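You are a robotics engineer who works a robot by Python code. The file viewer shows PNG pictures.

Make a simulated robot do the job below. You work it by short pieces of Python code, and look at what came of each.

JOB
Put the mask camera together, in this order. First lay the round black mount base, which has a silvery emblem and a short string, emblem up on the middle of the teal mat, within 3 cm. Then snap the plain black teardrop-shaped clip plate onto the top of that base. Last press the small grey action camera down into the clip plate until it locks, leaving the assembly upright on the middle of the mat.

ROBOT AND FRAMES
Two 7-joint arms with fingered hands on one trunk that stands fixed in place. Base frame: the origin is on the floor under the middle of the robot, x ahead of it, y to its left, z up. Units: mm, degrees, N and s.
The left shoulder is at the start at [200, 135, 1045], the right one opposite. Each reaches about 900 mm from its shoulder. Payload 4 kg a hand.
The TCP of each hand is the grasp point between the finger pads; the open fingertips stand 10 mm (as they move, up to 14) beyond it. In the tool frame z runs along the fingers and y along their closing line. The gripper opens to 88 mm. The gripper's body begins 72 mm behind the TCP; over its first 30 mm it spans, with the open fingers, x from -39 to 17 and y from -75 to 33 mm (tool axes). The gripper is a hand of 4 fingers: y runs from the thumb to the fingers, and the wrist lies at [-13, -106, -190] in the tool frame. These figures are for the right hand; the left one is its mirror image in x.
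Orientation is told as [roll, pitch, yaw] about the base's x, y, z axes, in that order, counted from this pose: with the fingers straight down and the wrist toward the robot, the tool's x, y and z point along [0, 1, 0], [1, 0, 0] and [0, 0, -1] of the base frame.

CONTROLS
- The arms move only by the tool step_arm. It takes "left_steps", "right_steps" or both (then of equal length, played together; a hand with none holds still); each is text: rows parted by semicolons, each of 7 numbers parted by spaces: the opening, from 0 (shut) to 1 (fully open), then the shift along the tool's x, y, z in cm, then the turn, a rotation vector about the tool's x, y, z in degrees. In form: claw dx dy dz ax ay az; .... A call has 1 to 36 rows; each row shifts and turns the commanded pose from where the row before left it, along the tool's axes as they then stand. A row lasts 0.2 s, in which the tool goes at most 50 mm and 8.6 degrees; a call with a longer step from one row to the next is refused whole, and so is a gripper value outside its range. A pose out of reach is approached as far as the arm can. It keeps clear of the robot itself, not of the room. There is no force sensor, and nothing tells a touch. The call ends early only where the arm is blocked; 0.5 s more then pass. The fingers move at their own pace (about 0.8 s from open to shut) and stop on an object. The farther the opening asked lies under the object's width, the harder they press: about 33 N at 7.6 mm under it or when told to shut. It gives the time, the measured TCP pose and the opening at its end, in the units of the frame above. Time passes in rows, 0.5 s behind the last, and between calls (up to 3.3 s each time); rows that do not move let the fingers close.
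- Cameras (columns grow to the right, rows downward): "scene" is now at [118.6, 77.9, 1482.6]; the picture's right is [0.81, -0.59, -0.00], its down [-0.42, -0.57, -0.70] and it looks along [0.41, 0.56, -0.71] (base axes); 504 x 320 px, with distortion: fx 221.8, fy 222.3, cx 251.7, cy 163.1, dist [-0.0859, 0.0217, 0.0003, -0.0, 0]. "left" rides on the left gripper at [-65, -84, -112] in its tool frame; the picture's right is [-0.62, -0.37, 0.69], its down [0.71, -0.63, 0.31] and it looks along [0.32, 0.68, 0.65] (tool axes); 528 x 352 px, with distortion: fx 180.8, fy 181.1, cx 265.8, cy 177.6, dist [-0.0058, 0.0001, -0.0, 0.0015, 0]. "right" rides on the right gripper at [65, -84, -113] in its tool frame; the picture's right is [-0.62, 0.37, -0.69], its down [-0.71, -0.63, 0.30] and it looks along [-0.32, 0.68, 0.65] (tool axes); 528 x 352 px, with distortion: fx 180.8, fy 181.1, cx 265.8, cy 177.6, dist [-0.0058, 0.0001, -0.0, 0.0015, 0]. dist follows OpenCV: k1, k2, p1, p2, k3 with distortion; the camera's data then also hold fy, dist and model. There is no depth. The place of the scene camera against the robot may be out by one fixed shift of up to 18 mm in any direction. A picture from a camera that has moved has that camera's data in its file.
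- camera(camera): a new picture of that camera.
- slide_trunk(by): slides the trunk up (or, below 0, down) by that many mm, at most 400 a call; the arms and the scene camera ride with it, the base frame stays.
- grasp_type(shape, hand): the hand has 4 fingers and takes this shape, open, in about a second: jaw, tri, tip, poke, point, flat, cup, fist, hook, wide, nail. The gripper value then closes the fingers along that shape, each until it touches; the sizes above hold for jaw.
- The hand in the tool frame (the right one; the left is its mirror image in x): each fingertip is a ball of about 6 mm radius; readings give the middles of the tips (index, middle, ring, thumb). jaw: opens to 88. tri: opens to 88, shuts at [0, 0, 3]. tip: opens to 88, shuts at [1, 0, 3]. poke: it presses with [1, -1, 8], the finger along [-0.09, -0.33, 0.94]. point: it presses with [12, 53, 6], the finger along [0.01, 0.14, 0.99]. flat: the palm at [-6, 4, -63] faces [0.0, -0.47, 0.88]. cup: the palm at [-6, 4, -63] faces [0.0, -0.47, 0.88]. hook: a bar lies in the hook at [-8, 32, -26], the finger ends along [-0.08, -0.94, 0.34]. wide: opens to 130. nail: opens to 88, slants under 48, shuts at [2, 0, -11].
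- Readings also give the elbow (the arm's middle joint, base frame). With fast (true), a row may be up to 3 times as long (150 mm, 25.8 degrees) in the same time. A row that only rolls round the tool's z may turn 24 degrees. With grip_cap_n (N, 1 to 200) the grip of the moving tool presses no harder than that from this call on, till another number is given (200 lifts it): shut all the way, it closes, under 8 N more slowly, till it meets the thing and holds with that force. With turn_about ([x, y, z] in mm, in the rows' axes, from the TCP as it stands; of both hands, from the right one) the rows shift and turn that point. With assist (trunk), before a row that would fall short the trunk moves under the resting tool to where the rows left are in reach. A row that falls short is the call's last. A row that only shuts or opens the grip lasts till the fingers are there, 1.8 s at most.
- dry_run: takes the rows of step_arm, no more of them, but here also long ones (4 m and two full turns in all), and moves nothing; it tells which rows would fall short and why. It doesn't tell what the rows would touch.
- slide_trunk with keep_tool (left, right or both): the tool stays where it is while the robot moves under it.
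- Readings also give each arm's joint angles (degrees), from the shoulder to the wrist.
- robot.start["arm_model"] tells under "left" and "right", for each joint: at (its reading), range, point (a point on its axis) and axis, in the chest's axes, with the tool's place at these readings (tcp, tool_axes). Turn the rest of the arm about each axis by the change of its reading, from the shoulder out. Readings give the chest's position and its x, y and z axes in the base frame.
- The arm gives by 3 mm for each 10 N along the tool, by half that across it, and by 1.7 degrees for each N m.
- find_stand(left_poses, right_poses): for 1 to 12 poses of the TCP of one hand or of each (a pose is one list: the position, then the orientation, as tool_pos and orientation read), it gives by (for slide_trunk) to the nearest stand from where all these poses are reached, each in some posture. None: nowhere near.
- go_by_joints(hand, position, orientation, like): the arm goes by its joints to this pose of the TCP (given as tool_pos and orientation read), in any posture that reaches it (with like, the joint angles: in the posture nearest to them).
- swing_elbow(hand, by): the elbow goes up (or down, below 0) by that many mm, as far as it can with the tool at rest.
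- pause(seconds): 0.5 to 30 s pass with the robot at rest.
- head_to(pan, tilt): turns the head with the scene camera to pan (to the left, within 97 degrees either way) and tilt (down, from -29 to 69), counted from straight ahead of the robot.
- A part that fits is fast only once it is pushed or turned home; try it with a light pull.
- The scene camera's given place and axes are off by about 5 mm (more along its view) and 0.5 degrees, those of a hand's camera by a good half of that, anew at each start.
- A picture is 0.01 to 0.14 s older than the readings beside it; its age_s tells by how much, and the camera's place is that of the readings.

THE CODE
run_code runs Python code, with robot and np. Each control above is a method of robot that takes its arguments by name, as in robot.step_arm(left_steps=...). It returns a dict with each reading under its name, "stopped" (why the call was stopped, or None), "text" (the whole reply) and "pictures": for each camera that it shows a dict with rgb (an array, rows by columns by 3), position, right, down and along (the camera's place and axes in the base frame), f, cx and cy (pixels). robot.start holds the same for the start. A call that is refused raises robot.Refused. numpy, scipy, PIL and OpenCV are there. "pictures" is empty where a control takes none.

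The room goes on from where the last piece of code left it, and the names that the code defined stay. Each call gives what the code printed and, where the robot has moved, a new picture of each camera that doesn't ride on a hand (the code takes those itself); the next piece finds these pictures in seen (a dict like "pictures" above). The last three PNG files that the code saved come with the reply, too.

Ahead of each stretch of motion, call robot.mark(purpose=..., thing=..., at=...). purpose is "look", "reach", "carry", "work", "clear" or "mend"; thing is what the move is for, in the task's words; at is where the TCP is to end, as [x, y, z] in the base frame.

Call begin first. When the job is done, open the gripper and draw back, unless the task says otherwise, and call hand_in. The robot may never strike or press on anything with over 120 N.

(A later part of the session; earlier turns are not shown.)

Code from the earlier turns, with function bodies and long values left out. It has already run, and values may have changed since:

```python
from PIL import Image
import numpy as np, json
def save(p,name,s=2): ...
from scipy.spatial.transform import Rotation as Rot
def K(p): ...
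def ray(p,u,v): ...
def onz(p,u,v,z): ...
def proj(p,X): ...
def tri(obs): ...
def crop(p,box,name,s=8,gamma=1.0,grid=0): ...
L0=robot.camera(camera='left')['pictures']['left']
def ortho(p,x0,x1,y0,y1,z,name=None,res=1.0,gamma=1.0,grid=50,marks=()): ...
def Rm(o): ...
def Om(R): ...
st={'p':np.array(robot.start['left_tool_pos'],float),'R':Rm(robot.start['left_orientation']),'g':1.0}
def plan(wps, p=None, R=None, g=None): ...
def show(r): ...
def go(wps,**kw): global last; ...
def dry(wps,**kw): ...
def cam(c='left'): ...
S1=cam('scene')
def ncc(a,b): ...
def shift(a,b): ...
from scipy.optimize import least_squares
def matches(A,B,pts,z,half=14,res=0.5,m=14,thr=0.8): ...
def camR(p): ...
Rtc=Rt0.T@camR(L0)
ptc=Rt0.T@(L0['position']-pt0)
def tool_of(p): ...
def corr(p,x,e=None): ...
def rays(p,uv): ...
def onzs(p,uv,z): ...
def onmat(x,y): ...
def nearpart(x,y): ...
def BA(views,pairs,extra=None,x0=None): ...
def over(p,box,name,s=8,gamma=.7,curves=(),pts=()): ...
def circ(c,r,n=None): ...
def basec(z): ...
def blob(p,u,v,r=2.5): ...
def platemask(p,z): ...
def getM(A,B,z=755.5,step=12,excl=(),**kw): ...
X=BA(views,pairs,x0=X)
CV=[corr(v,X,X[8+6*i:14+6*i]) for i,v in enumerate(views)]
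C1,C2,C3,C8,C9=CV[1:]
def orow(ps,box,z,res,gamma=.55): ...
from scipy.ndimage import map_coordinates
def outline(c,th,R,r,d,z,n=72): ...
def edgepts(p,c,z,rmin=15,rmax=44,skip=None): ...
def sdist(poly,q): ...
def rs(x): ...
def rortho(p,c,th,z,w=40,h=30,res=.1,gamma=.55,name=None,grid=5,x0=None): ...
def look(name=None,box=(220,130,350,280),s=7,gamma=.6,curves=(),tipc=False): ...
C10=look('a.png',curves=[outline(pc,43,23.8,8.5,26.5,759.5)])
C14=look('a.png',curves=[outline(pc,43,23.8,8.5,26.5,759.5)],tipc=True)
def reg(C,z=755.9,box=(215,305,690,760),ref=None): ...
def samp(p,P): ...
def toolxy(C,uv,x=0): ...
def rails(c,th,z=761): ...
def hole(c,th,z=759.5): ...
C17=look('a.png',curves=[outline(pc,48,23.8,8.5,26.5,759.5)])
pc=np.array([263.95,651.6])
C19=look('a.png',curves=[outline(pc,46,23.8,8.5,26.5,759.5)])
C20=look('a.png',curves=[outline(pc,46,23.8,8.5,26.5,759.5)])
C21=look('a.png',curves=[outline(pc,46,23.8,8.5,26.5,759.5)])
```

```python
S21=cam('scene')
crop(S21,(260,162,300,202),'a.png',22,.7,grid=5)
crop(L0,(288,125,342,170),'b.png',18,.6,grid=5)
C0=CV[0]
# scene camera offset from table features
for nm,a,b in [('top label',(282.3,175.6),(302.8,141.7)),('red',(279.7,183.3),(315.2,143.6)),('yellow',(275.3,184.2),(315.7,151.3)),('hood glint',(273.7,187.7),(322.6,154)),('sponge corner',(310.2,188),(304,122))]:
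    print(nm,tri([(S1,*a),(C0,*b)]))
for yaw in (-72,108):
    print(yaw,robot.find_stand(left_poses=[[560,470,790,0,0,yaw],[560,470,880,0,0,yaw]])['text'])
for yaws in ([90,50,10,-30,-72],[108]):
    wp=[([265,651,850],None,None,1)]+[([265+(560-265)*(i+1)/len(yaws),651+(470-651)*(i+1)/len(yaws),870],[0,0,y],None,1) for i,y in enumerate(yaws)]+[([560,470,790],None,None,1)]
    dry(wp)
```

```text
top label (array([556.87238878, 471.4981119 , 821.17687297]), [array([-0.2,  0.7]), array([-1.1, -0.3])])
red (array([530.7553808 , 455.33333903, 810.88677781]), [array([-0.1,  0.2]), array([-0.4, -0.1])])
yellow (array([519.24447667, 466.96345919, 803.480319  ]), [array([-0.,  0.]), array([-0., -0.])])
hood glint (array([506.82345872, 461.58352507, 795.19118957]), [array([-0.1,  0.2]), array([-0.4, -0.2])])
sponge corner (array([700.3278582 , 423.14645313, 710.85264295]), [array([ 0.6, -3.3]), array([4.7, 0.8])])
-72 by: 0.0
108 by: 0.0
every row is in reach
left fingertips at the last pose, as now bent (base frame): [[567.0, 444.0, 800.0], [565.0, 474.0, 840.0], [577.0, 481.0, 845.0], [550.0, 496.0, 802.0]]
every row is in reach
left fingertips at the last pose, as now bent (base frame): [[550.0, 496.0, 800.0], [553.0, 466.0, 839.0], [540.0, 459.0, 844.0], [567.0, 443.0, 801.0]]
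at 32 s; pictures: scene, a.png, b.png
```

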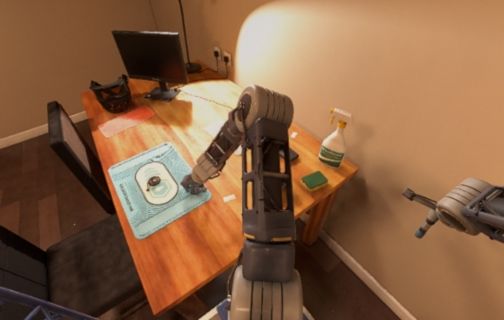

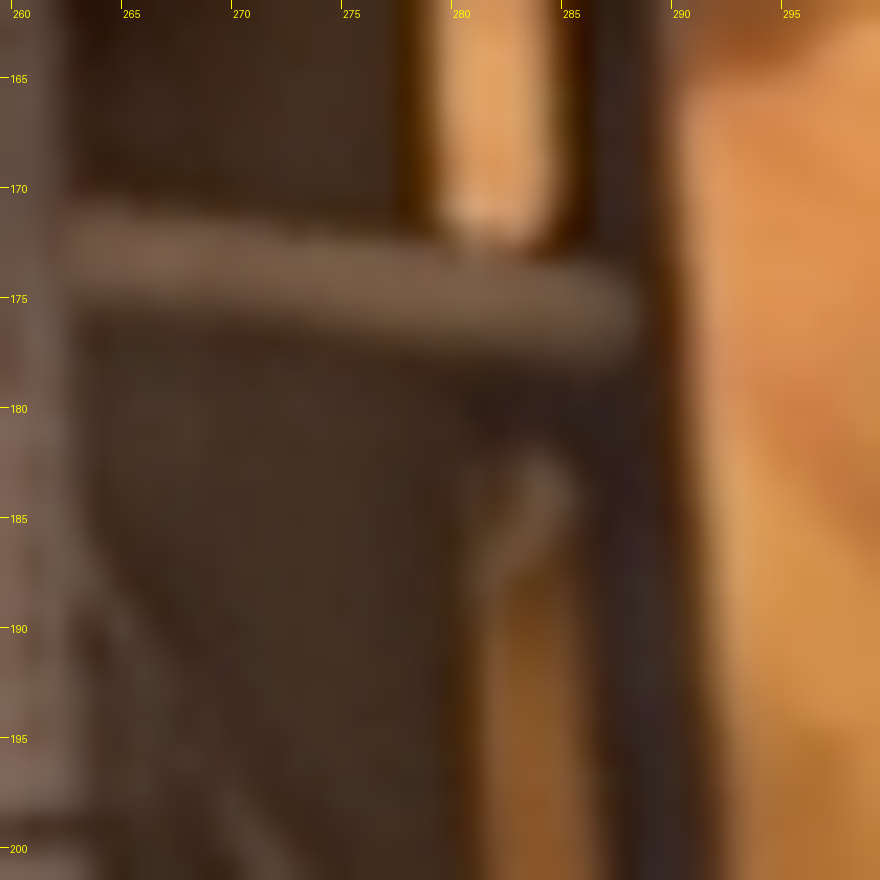

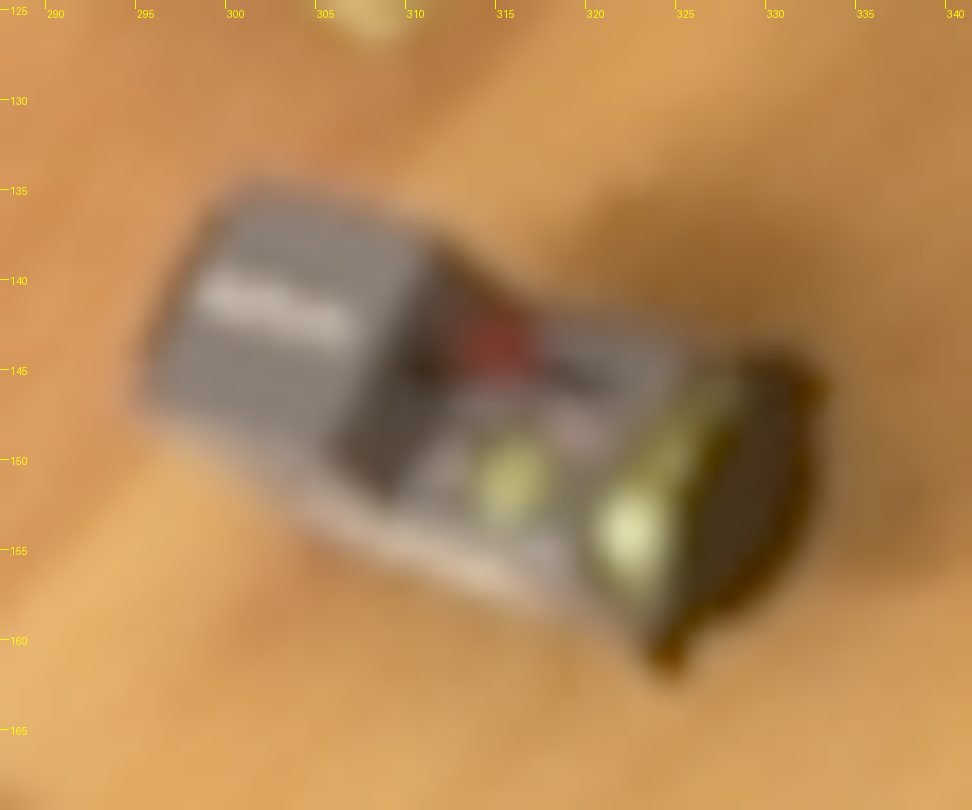

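```python
def refine(C,refs=None,verbose=True,z=755.9):
    refs=refs or [C2,C8,C9,C3]
    pts=[(x,y) for x in range(20,310,12) for y in range(600,1020,12) if not nearpart(x,y) and np.hypot(x-143,y-802)>48 and np.hypot(x-100,y-770)>30]
    uvp=proj(C,[(x,y,z) for x,y in pts]); 
    pts=[q for q,uv in zip(pts,uvp) if 10<uv[0]<518 and 10<uv[1]<342 and np.linalg.norm(np.array([*q,z])-C['position'])<330]
    P=[];U=[]
    for A in refs:
        for m in matches(A,C,pts,z,m=9,thr=0.85): P.append([*m[2],z]);U.append(m[1])
    P=np.array(P);U=np.array(U)
    def mk(e):
        q=dict(C); Rn=Rot.from_rotvec(np.radians(e[3:])).as_matrix()@camR(C); q.update(position=C['position']+e[:3],right=Rn[:,0],down=Rn[:,1],along=Rn[:,2]); return q
    def res(e):
        d=(proj(mk(e),P)-U)/0.4; d=d/np.sqrt(1+(d**2).sum(1,keepdims=True)/3)*min(1,np.sqrt(40/len(P)))
        return np.r_[d.ravel(),e[:3]/1.0,e[3:]/0.1]
    s=least_squares(res,np.zeros(6)); q=mk(s.x)
    if verbose: print('refine n',len(P),'corr',np.round(s.x,2),'med err',np.round(np.median(np.linalg.norm(proj(q,P)-U,axis=1)),2))
    return q
def tool_c(C):
    # tool pose that goes with a corrected camera pose
    Rt=camR(C)@Rtc.T@Rot.from_rotvec(np.radians(X[3:6])).as_matrix().T
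    return C['position']-Rt@(ptc+X[:3]),Rt
F20=refine(C20);F21=refine(C21);F10=refine(C10)
for F in (F10,F20,F21): t,R=tool_c(F); print(np.round(t,2),np.round(Om(R),2))
# base centre
sc=[blob(C8,*proj(C8,[*q,768])[0]) for q in [(136.3,815.5),(155.2,811.3),(150.6,788.6),(131.2,793)]]
P=onzs(C8,sc,768); print('base',P.mean(0),np.linalg.norm(P-P.mean(0),axis=1))
bc=P.mean(0)
Image.fromarray(np.vstack([np.hstack([rortho(C2,(259.15,655.6),43,761,x0=-30,res=.11),rortho(F10,(259.15,655.6),43,761,x0=-30,res=.11)]),np.hstack([rortho(F20,(264.5,651),46,761,x0=-30,res=.11),rortho(F21,np.array((264.5,651))+(F21['position']-F20['position'])[:2],46,761+(F21['position']-F20['position'])[2],x0=-30,res=.11)])])).save('c.png')
over(C9,(225,95,280,150),'a.png',16,.7,[circ(bc,15.2),circ([bc[0],bc[1],755.9],24)])
```

```text
refine n 33 corr [-0.19  0.56 -0.21  0.   -0.    0.03] med err 0.15
refine n 36 corr [ 0.14  1.06  0.89  0.04  0.03 -0.09] med err 0.19
refine n 38 corr [-0.13 -0.01 -0.11 -0.06 -0.02 -0.03] med err 0.24
[258.94 655.51 773.31] [-3.0000e-02 -1.2600e+00  1.3318e+02]
[262.89 650.92 763.29] [ -0.21   2.04 133.1 ]
[261.79 651.69 773.35] [ -0.24   1.97 133.03]
base [144.5453338  802.87536008 768.        ] [14.98823425 14.8884627  15.18053312 15.17562387]
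at 32 s; pictures: c.png, a.png
```

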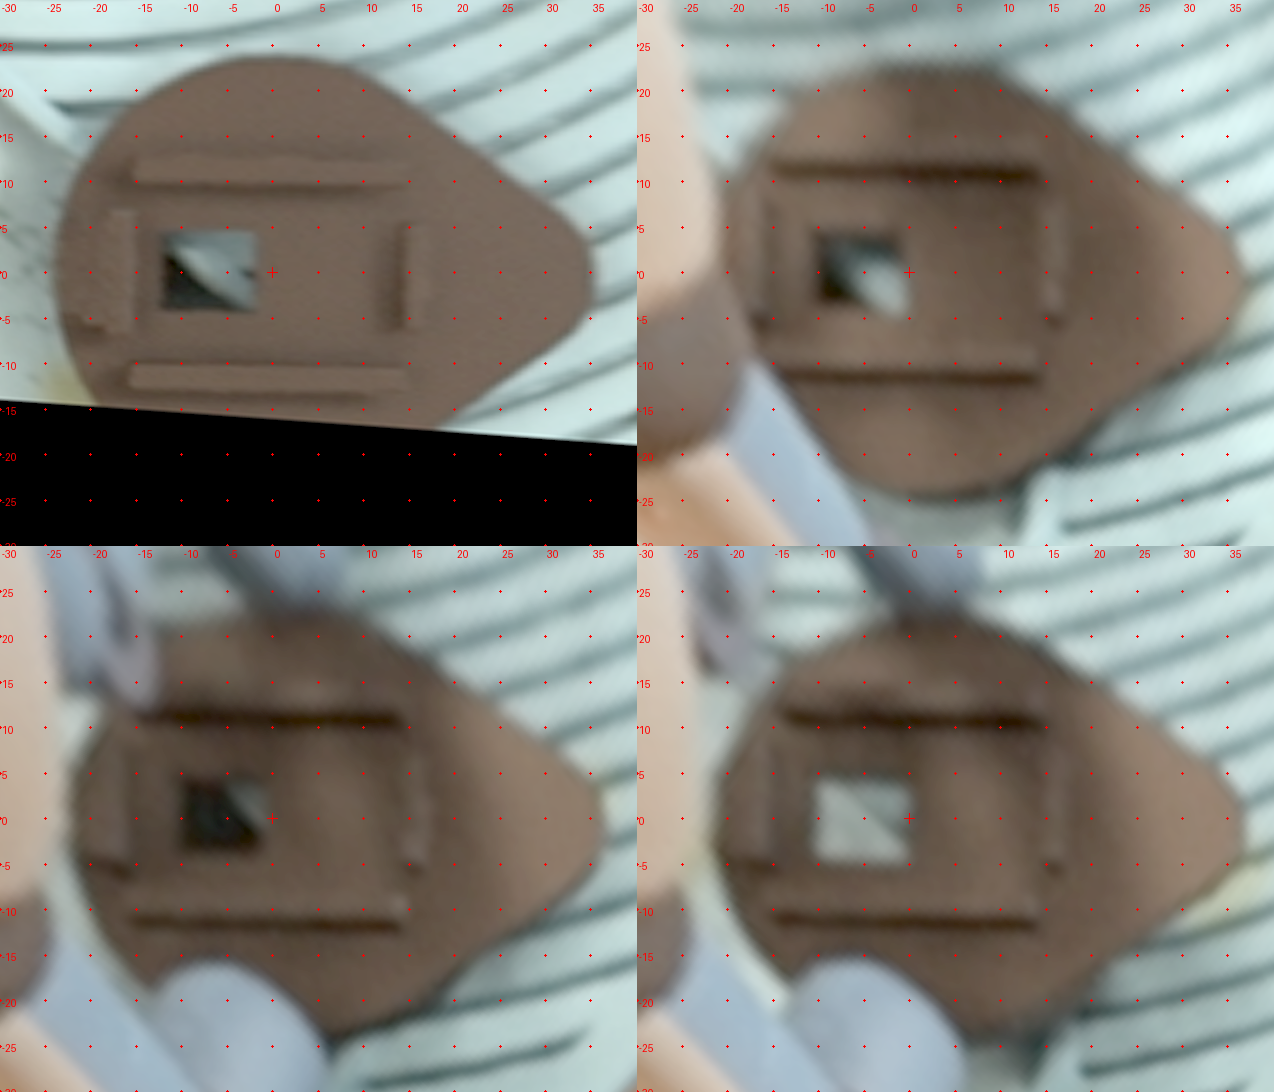

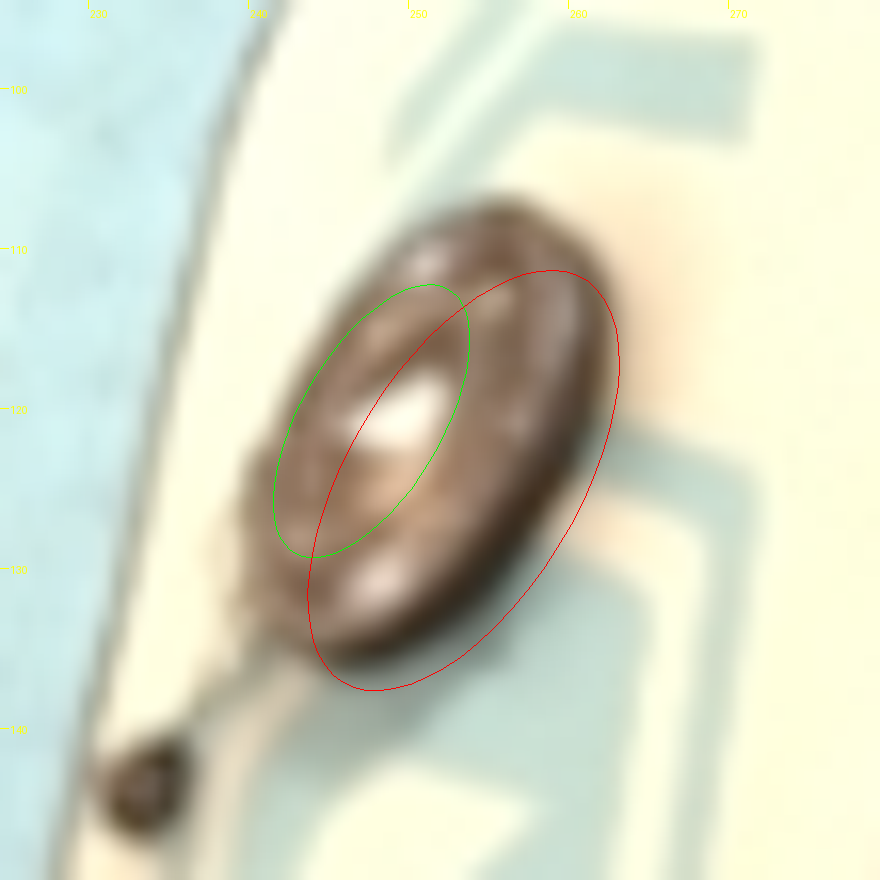

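```python
F14=refine(C14); F17=refine(C17)
for z in (762,764,766):
    P=onzs(C8,sc,z); print(z,P.mean(0),np.linalg.norm(P-P.mean(0),axis=1).mean())
rows=[]
for z in (762,764,766):
    c=onzs(C8,sc,z).mean(0)
    rows.append(np.hstack([rortho(F,c,0,z,w=32,h=32,res=.2,gamma=.7,grid=8) for F in (C8,C9,F10,F21)]))
Image.fromarray(np.vstack(rows)).save('a.png')
```

```text
refine n 37 corr [ 0.26  0.19  0.6   0.02  0.01 -0.03] med err 0.2
refine n 36 corr [ 0.36 -1.1  -0.44 -0.05 -0.03 -0.03] med err 0.15
762 [141.26908877 806.44439443 762.        ] 15.637299179944172
764 [142.36117045 805.25471631 764.        ] 15.444270615243658
766 [143.45325213 804.0650382  766.        ] 15.251242050543151
at 32 s; pictures: a.png
```

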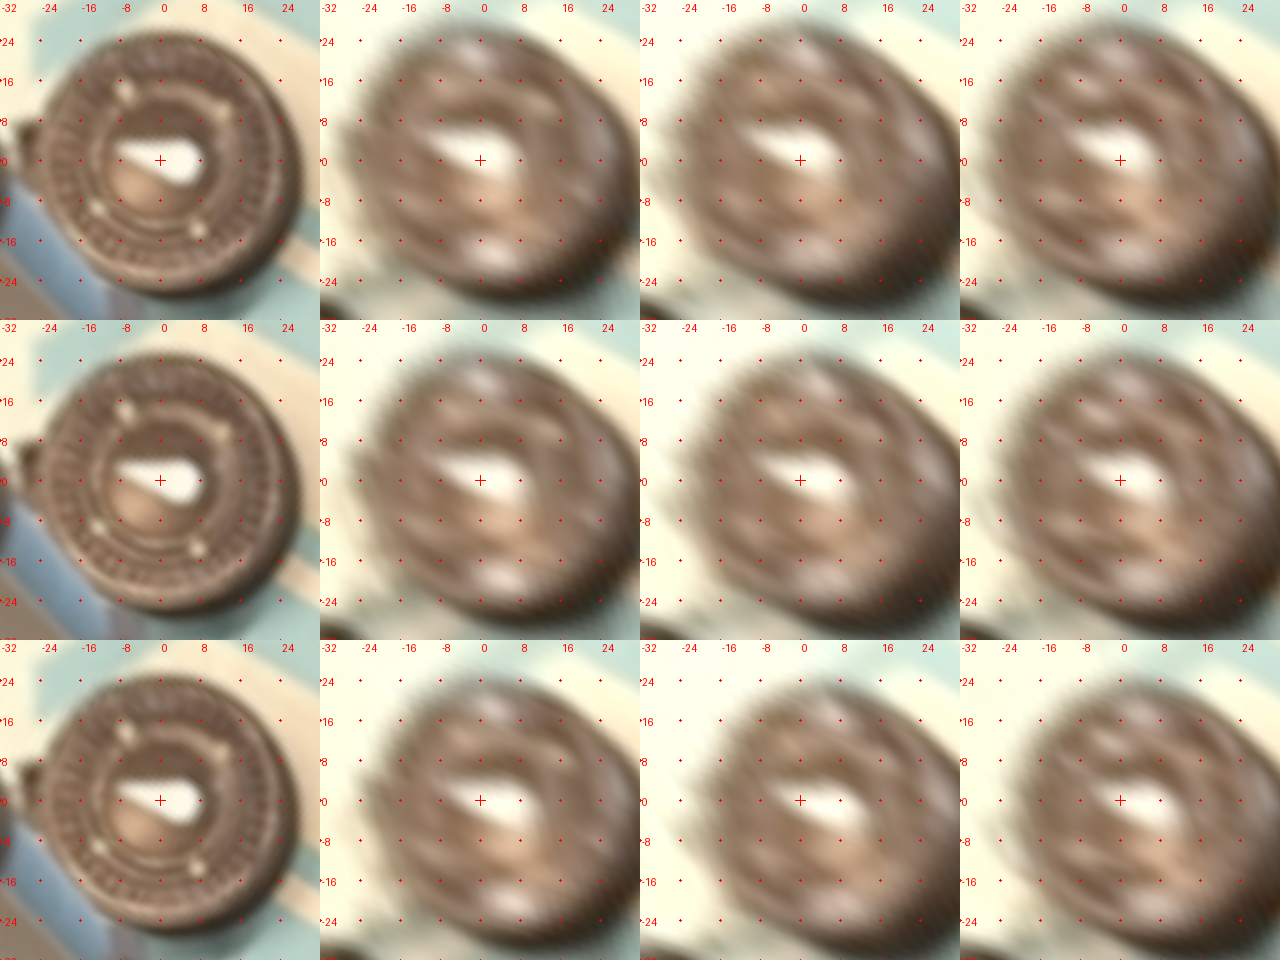

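```python
bc=np.array([142.2,805.4,763.8])
t20,R20=tool_c(F20)
plate_t=R20.T@(np.array([264.7,650.9,755.9])-t20); plate_dir=R20.T@np.array([np.cos(np.radians(46.3)),np.sin(np.radians(46.3)),0]); plate_n=R20.T@np.array([0,0,1.])
print(plate_t,plate_dir,plate_n)
wp=[([255,664,790],[0,2,128],0,2),([160,785,797],[0,2,86],0,8),([143.3,806.4,784],[0,2,79],0,3,.6)]
dry(wp)
robot.mark(purpose='carry',thing='black teardrop-shaped clip plate',at=[141,807,772])
r=go(wp)
C22=look(); F22=refine(C22); t,R=tool_c(F22); print('tool',np.round(t,2),np.round(Om(R),2)); q=t+R@plate_t; d=R@plate_dir; h=np.degrees(np.arctan2(d[1],d[0])); print('plate',np.round(q,2),h,R@plate_n)
over(F22,(225,150,335,270),'a.png',9,.6,[outline(q,h,23.8,8.5,26.5,q[2]+3.6),circ(bc,24.5),circ([bc[0],bc[1],756.5],25)])
rortho(F22,q,h,q[2]+5.1,x0=-30,res=.11,name='b.png');
```

```text
[-1.27823246 -0.98617255  7.43336585] [-0.9984414   0.05578724  0.00159809] [-0.0035878  -0.03558408 -0.99936025]
every row is in reach
left fingertips at the last pose, as now bent (base frame): [[147.0, 832.0, 793.0], [134.0, 806.0, 833.0], [120.0, 806.0, 838.0], [136.0, 778.0, 796.0]]
t 34.8 stop None pos [141.5, 804.6, 785.2] ori [-0.1, 2.0, 79.1] w 42.1 | cmd [143.3 806.4 784. ] [ 0.  2. 79.] g 0.00
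  tips [[0.1, 27.1, -9.8], [6.8, -1.7, -49.3], [21.6, -4.0, -55.5], [-0.1, -27.7, -10.5]] joints [84.1, 64.5, -26.3, 75.2, 82.8, 29.1, -81.0] elbow [220.0, 474.4, 1168.7] chest [200.5, 0.8, 1044.8]
tool [142.14 805.32 784.37] [-0.08  2.02 79.06] err [-1.16 -1.08  0.37]
refine n 154 corr [-0.59  0.66  0.79  0.06  0.   -0.03] med err 0.25
tool [141.6  806.14 785.27] [-6.000e-02  1.950e+00  7.903e+01]
plate [142.63 804.68 777.87] -7.772522531542268 [ 0.00215742 -0.00192298  0.99999582]
at 35 s; pictures: scene, a.png, b.png
```

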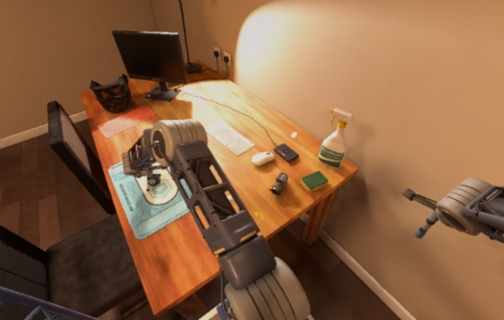

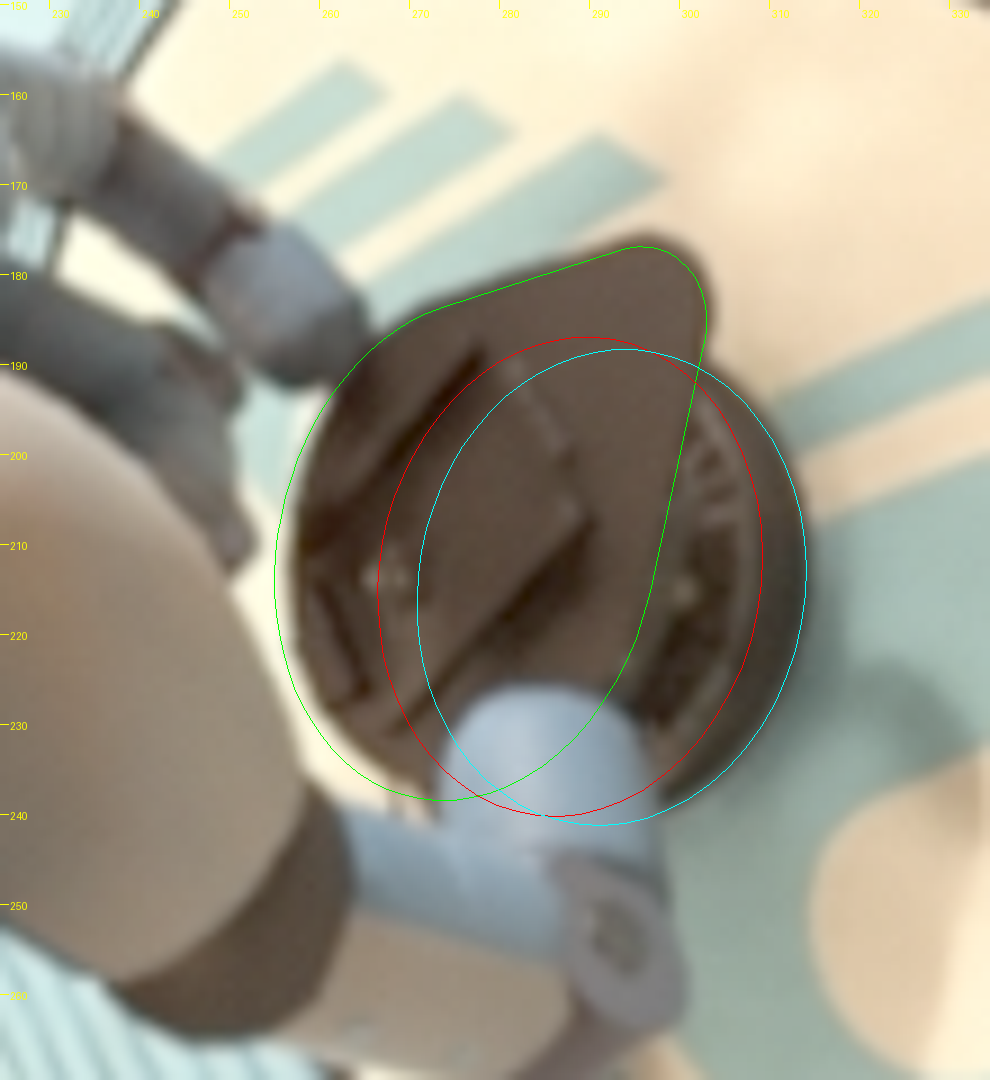

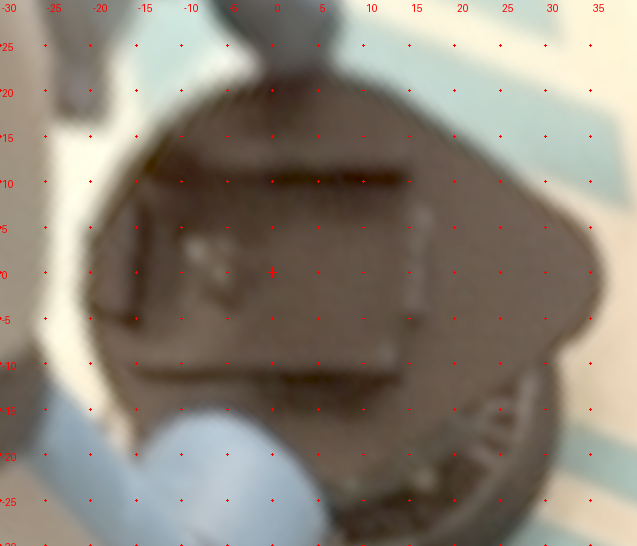

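```python
def platelook():
    C=look(); F=refine(C); t,R=tool_c(F); print('tool',np.round(t,2),np.round(Om(R),2),'err',np.round(t-st['p'],2)); q=t+R@plate_t; d=R@plate_dir; h=np.degrees(np.arctan2(d[1],d[0])); print('plate',np.round(q,2),h)
    over(F,(225,150,335,270),'a.png',9,.6,[outline(q,h,23.8,8.5,26.5,q[2]+3.6),circ(bc,24.5),circ([bc[0],bc[1],756.5],25)])
    rortho(F,q,h,q[2]+5.1,x0=-30,res=.11,name='b.png'); return F
r=go([([142.7,807.2,770],None,0,4,.7)])
F23=platelook()
```

```text
t 35.8 stop None pos [140.4, 805.8, 771.7] ori [0.0, 1.7, 79.2] w 42.1 | cmd [142.7 807.2 770. ] [ 0.  2. 79.] g 0.00
  tips [[0.1, 27.1, -9.8], [6.8, -1.7, -49.3], [21.6, -4.0, -55.5], [-0.1, -27.7, -10.5]] joints [84.9, 66.0, -25.3, 74.2, 84.1, 28.2, -82.5] elbow [214.0, 477.9, 1159.7] chest [200.5, 0.7, 1044.9]
tool [140.48 807.87 771.97] [-0.13  1.76 79.23] err [-2.22  0.67  1.97]
refine n 171 corr [-0.03  0.34  0.53  0.03 -0.01 -0.05] med err 0.3
tool [140.55 808.31 772.54] [-0.14  1.73 79.18] err [-2.15  1.11  2.54]
plate [141.59 806.88 765.15] -7.624812395133513
at 36 s; pictures: scene, a.png, b.png
```

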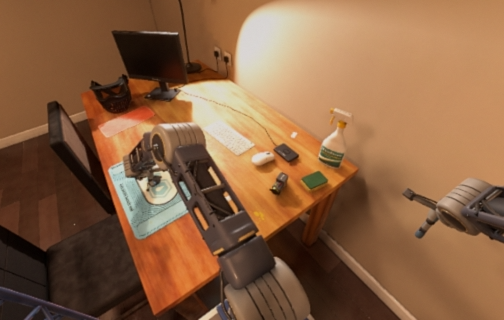

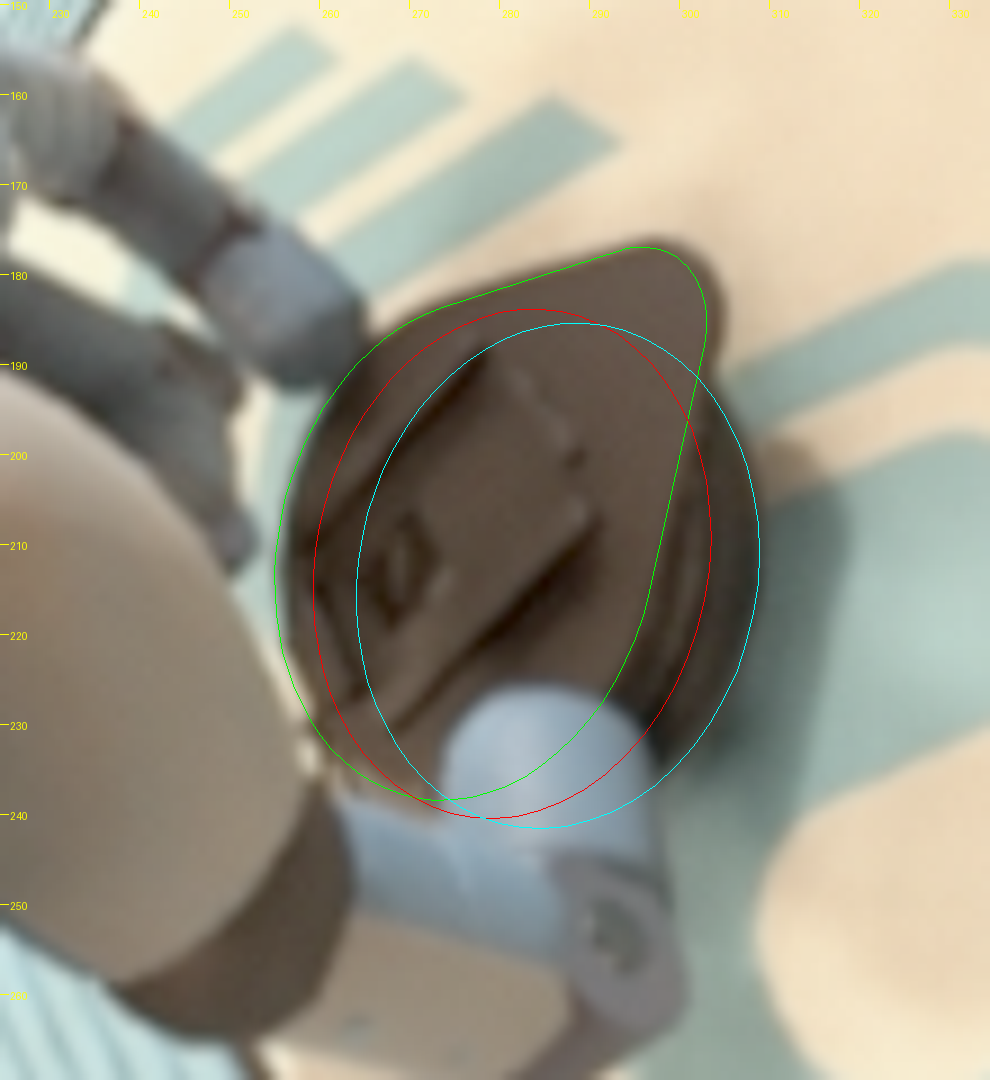

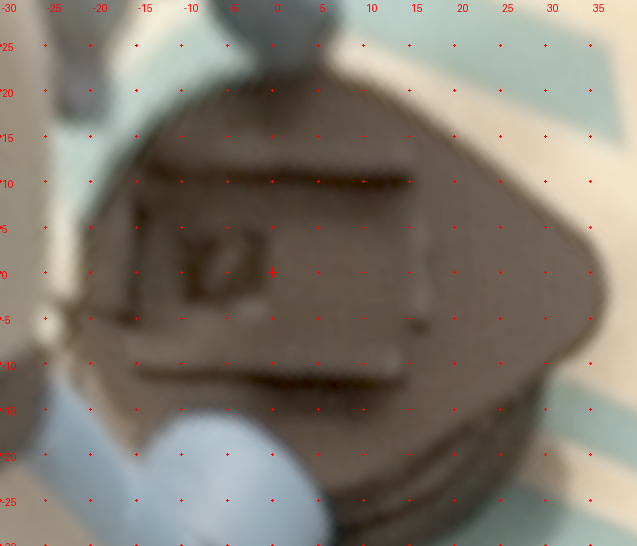

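```python
robot.mark(purpose='work',thing='black teardrop-shaped clip plate',at=[141,807,770])
r=go([([143.0,805.7,772],None,0,2),([143.0,805.7,768],None,0,3)])
F24=platelook()
```

```text
t 36.9 stop None pos [141.3, 804.6, 772.0] ori [0.0, 1.7, 79.2] w 41.9 | cmd [143.  805.7 768. ] [ 0.  2. 79.] g 0.00
  tips [[0.2, 27.8, -11.3], [6.8, -1.7, -49.3], [21.6, -4.0, -55.5], [-0.1, -27.7, -10.5]] joints [84.8, 65.8, -25.0, 74.6, 84.5, 27.9, -83.1] elbow [214.8, 478.7, 1164.0] chest [200.4, 0.6, 1044.9]
tool [142.25 807.44 770.72] [-0.11  1.67 79.25] err [-0.75  1.74  2.72]
refine n 173 corr [-0.45 -0.35  1.17  0.01  0.04 -0.07] med err 0.32
tool [141.85 807.16 771.94] [-0.08  1.67 79.18] err [-1.15  1.46  3.94]
plate [142.88 805.74 764.54] -7.628589760456692
at 37 s; pictures: scene, a.png, b.png
```

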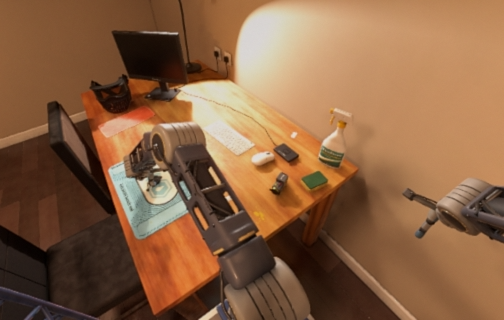

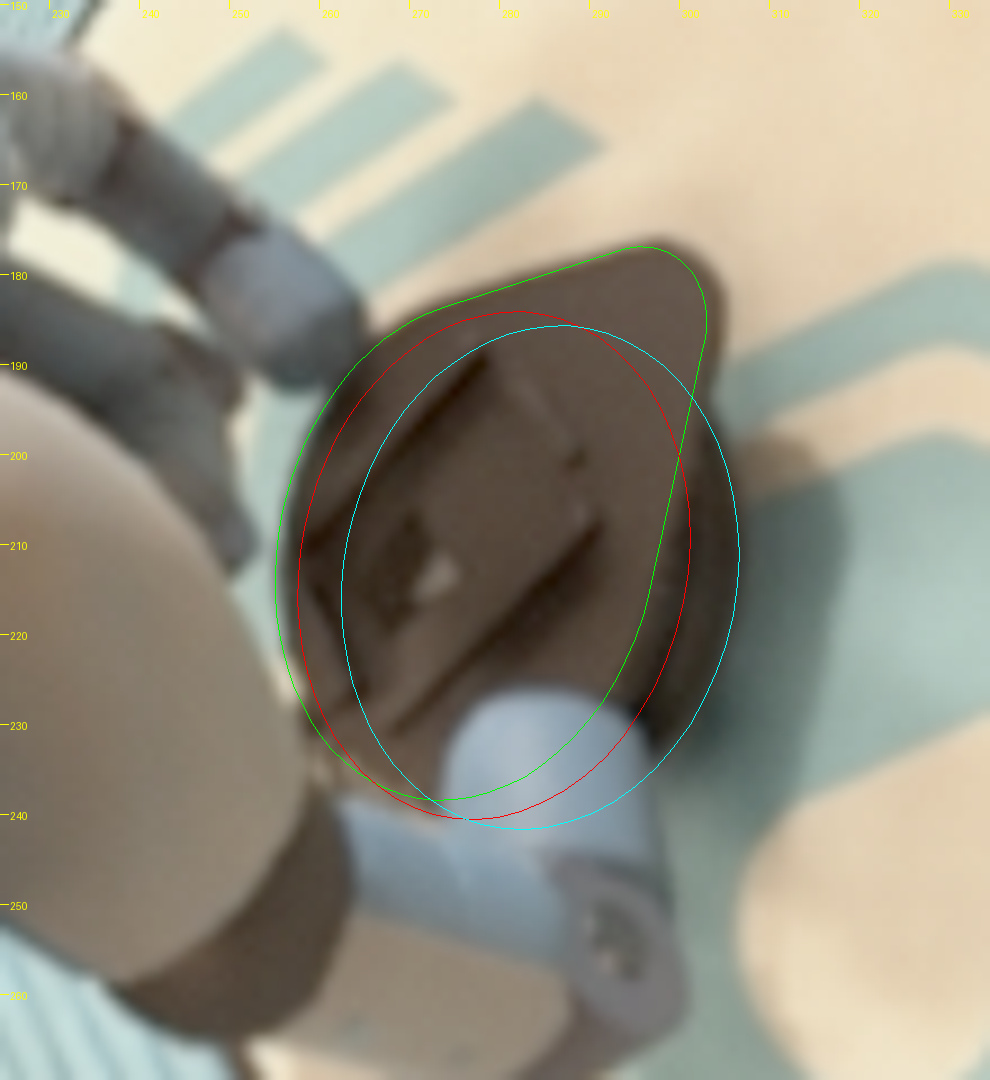

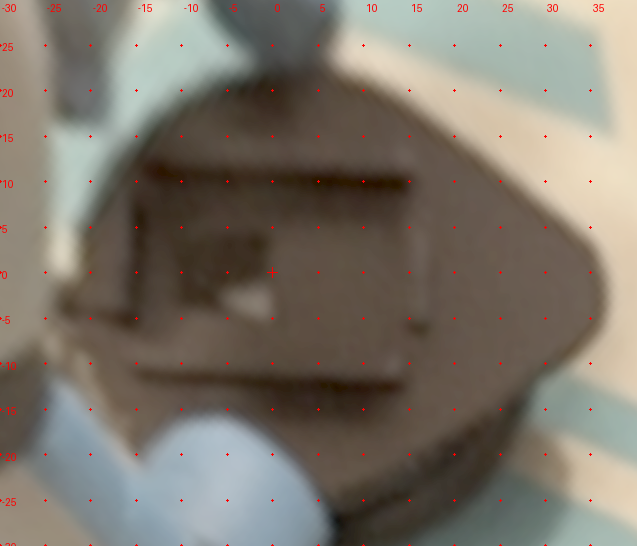

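```python
r=go([([142.6,805.4,762.5],None,0,4)])
F25=platelook()
```

```text
t 37.8 stop None pos [139.6, 805.3, 771.3] ori [0.0, 1.4, 79.3] w 42.3 | cmd [142.6 805.4 762.5] [ 0.  2. 79.] g 0.00
  tips [[0.2, 27.8, -11.3], [6.8, -1.7, -49.3], [21.6, -4.0, -55.5], [-0.1, -27.7, -10.5]] joints [85.0, 66.0, -24.9, 74.4, 84.7, 27.7, -83.3] elbow [212.8, 481.8, 1162.9] chest [200.4, 0.3, 1045.0]
tool [139.66 807.88 772.02] [ 0.11  1.57 79.18] err [-2.94  2.48  9.52]
refine n 166 corr [ 0.94 -0.32 -0.5   0.   -0.07 -0.04] med err 0.31
tool [140.79 807.59 771.47] [5.000e-02 1.560e+00 7.913e+01] err [-1.81  2.19  8.97]
plate [141.82 806.19 764.06] -7.672271446864744
at 38 s; pictures: scene, a.png, b.png
```

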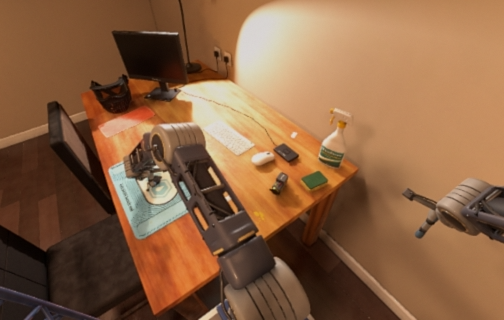

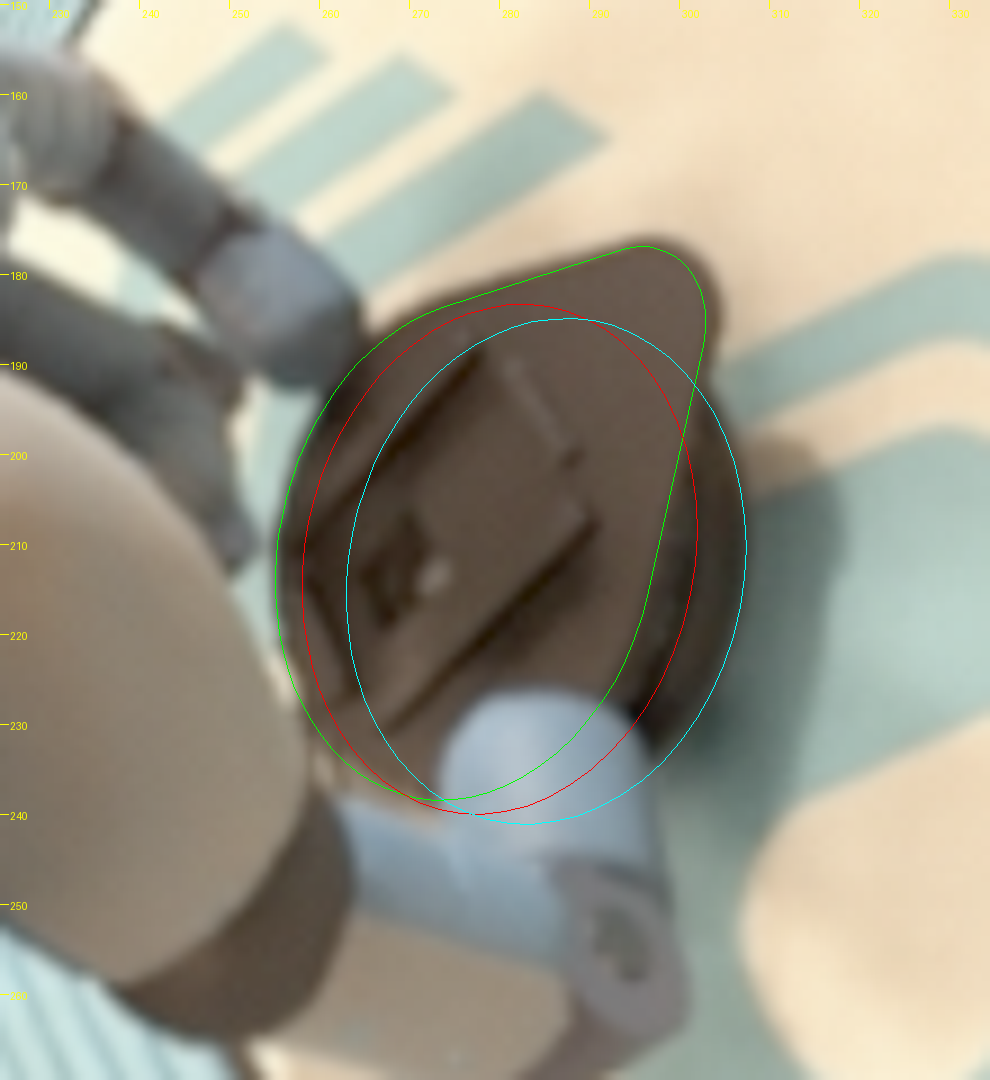

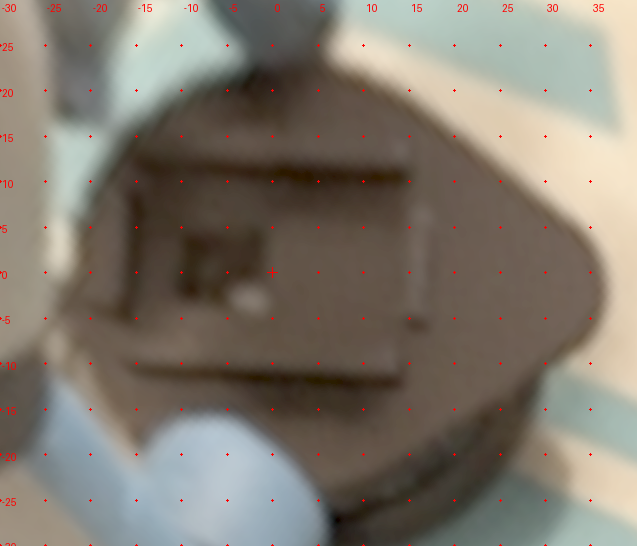

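```python
robot.mark(purpose='work',thing='black teardrop-shaped clip plate',at=[141,807,777])
r=go([([142.8,806,776.5],None,0,4)])
F26=platelook()
```

```text
t 39.1 stop None pos [140.9, 805.1, 777.7] ori [-0.1, 1.9, 79.2] w 32.2 | cmd [142.8 806.  776.5] [ 0.  2. 79.] g 0.00
  tips [[-2.5, 21.0, -11.9], [6.8, -1.7, -49.3], [21.6, -4.0, -55.5], [-1.7, -19.6, -12.3]] joints [84.6, 65.2, -25.5, 74.8, 83.3, 28.3, -81.7] elbow [216.8, 476.8, 1165.9] chest [200.5, 0.8, 1044.8]
tool [142.96 805.74 778.29] [-2.000e-02  2.050e+00  7.922e+01] err [ 0.16 -0.26  1.79]
refine n 165 corr [-1.07  0.9  -0.38  0.05 -0.02 -0.03] med err 0.27
tool [141.98 806.76 777.97] [-3.000e-02  2.000e+00  7.919e+01] err [-0.82  0.76  1.47]
plate [143.01 805.3  770.58] -7.612561821025245
at 39 s; pictures: scene, a.png, b.png
```

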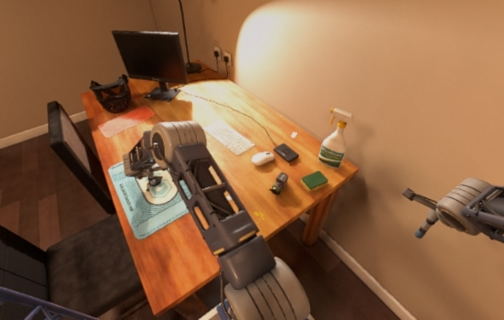

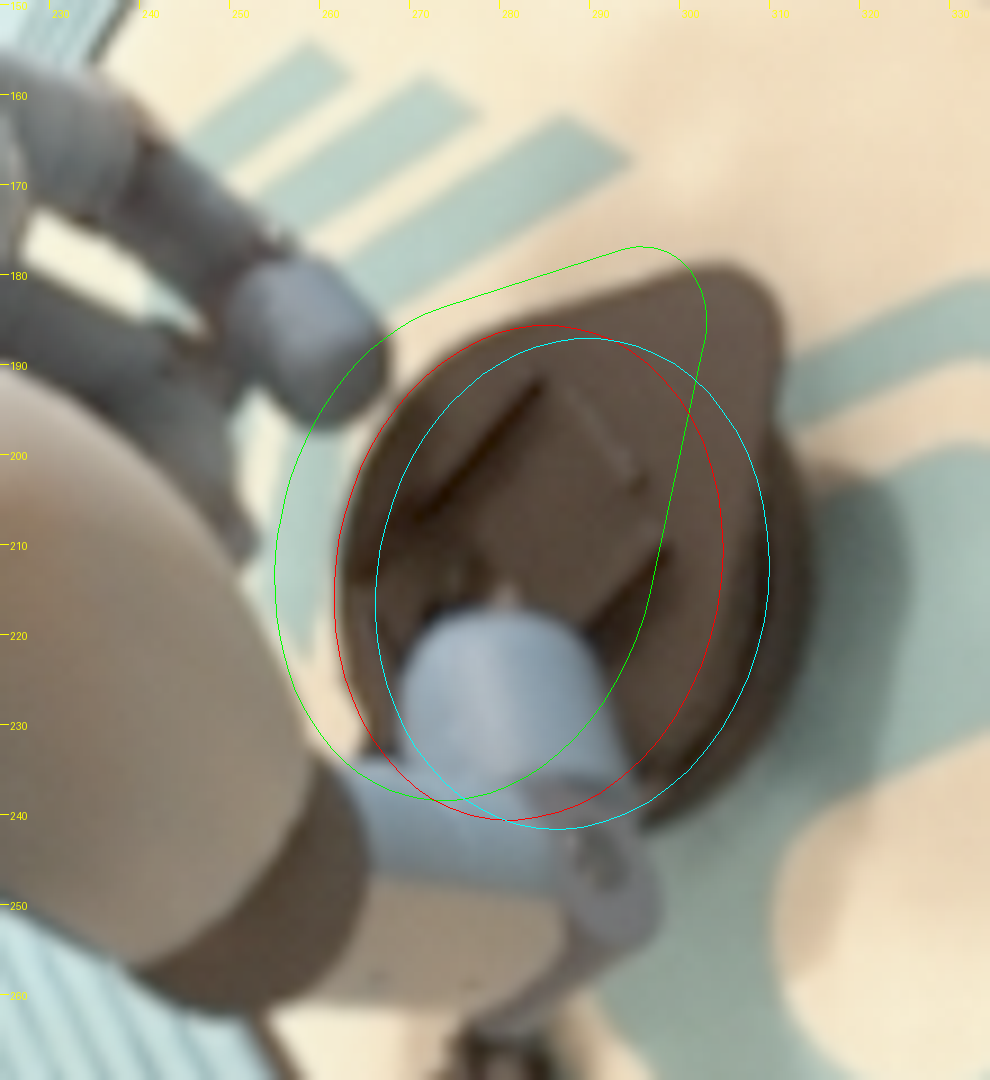

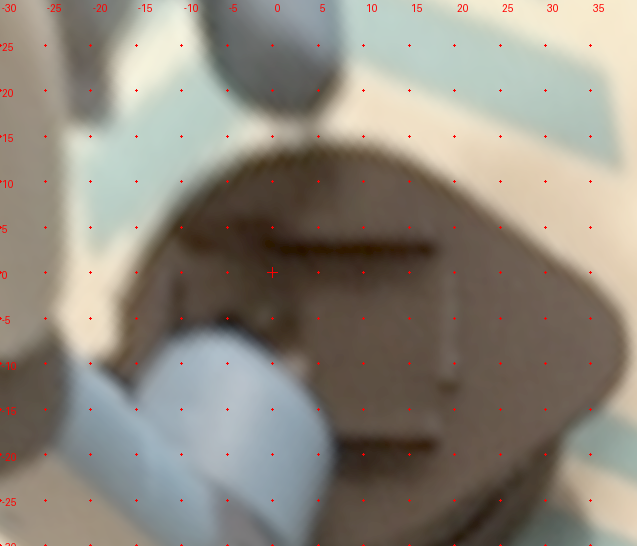

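```python
C27=look(); F27=refine(C27)
def sil(p,c,z,angs,thr=110,rmin=15,rmax=48):
    ch=p['rgb'][...,1].astype(float); out=[]
    for a in angs:
        rr=np.arange(rmin,rmax,.1); P=np.c_[c[0]+rr*np.cos(np.radians(a)),c[1]+rr*np.sin(np.radians(a)),np.full(len(rr),z)]
        uv=proj(p,P); v=map_coordinates(ch,[uv[:,1],uv[:,0]],order=3,mode='nearest')
        g=np.gradient(np.convolve(v,np.ones(7)/7,'same')); g[:10]=0; g[-10:]=0
        i=np.argmax(v>thr); j=max(i-20,0); k=j+np.argmax(g[j:i+15]); out.append(uv[k])
    return np.array(out)
def fitbase(F,c,angs,thr=70):
    e=sil(F,c,756.5,angs,thr=thr,rmin=19,rmax=36); P=onzs(F,e,756.5)
    s=least_squares(lambda x:np.hypot(P[:,0]-x[0],P[:,1]-x[1])-25,c[:2],loss='soft_l1',f_scale=.3); return s.x,np.std(s.fun)
print('F22',fitbase(F22,bc,range(-75,10,5)))
print('F25',fitbase(F25,bc,range(-75,10,5)))
print('F27',fitbase(F27,bc+[3,-3,0],range(-85,0,5)))
b27,_=fitbase(F27,bc+[3,-3,0],range(-85,0,5))
im=np.hstack([rortho(F10,(259.15,655.6),43,761,x0=-30,res=.11),rortho(F27,b27,-8,769.2,x0=-30,res=.11)]); Image.fromarray(im).save('b.png')
over(F27,(225,150,335,280),'a.png',8,.6,[outline(b27,-8,23.8,8.5,26.5,767.7),circ([*b27,763.8],24.5),circ([*b27,756.5],25)])
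```

```text
tool [143.06 805.54 778.48] [-5.000e-02  2.030e+00  7.926e+01] err [ 0.26 -0.46  1.98]
refine n 162 corr [-1.2   0.99 -0.36  0.04 -0.03 -0.02] med err 0.31
F22 (array([143.13199445, 805.11422923]), np.float64(0.24946183292923474))
F25 (array([145.49483906, 800.54103124]), np.float64(3.2427963107425017))
F27 (array([148.88462199, 796.49265732]), np.float64(2.7275534456164725))
at 40 s; pictures: b.png, a.png
```

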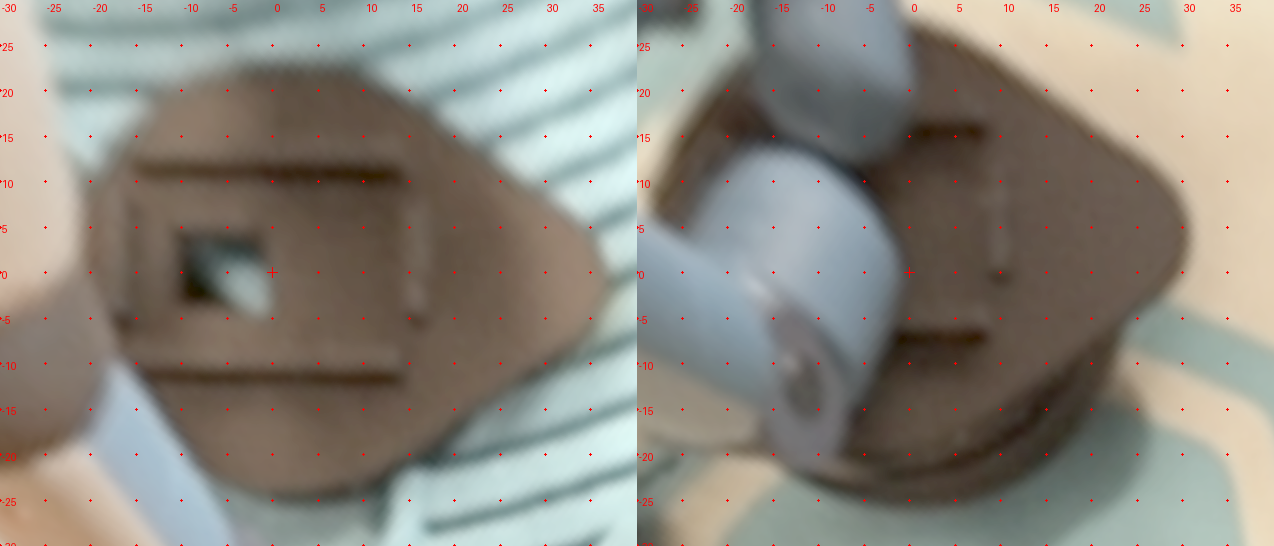

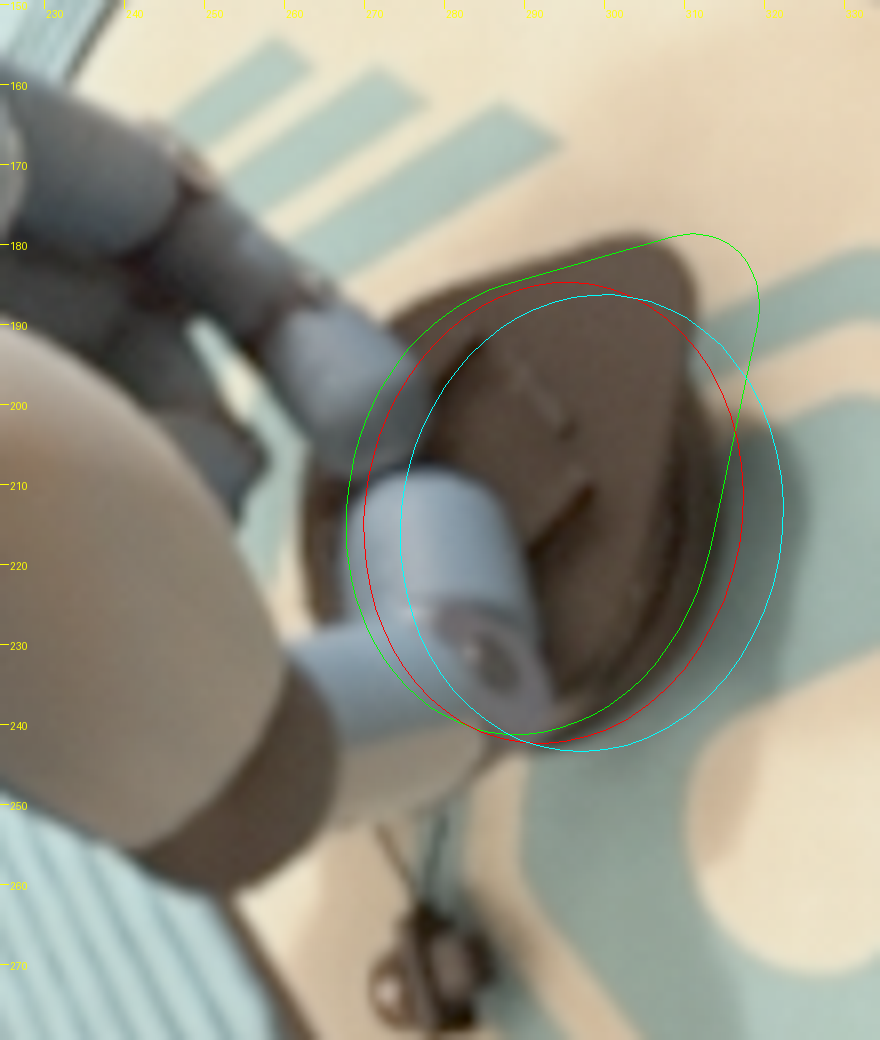

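```python
b27=np.array([143.7,801.8])
over(F27,(250,165,330,255),'a.png',12,.55,[outline(b27,-8,23.8,8.5,26.5,767.7),circ([*b27,763.8],24.5),circ([*b27,756.5],25)])
im=np.hstack([rortho(F25,(142.2,805.9),-9,769.2,x0=-30,res=.11,gamma=.45),rortho(F27,b27,-8,769.2,x0=-30,res=.11,gamma=.45)]); Image.fromarray(im).save('b.png')
```

```text
at 40 s; pictures: a.png, b.png
```

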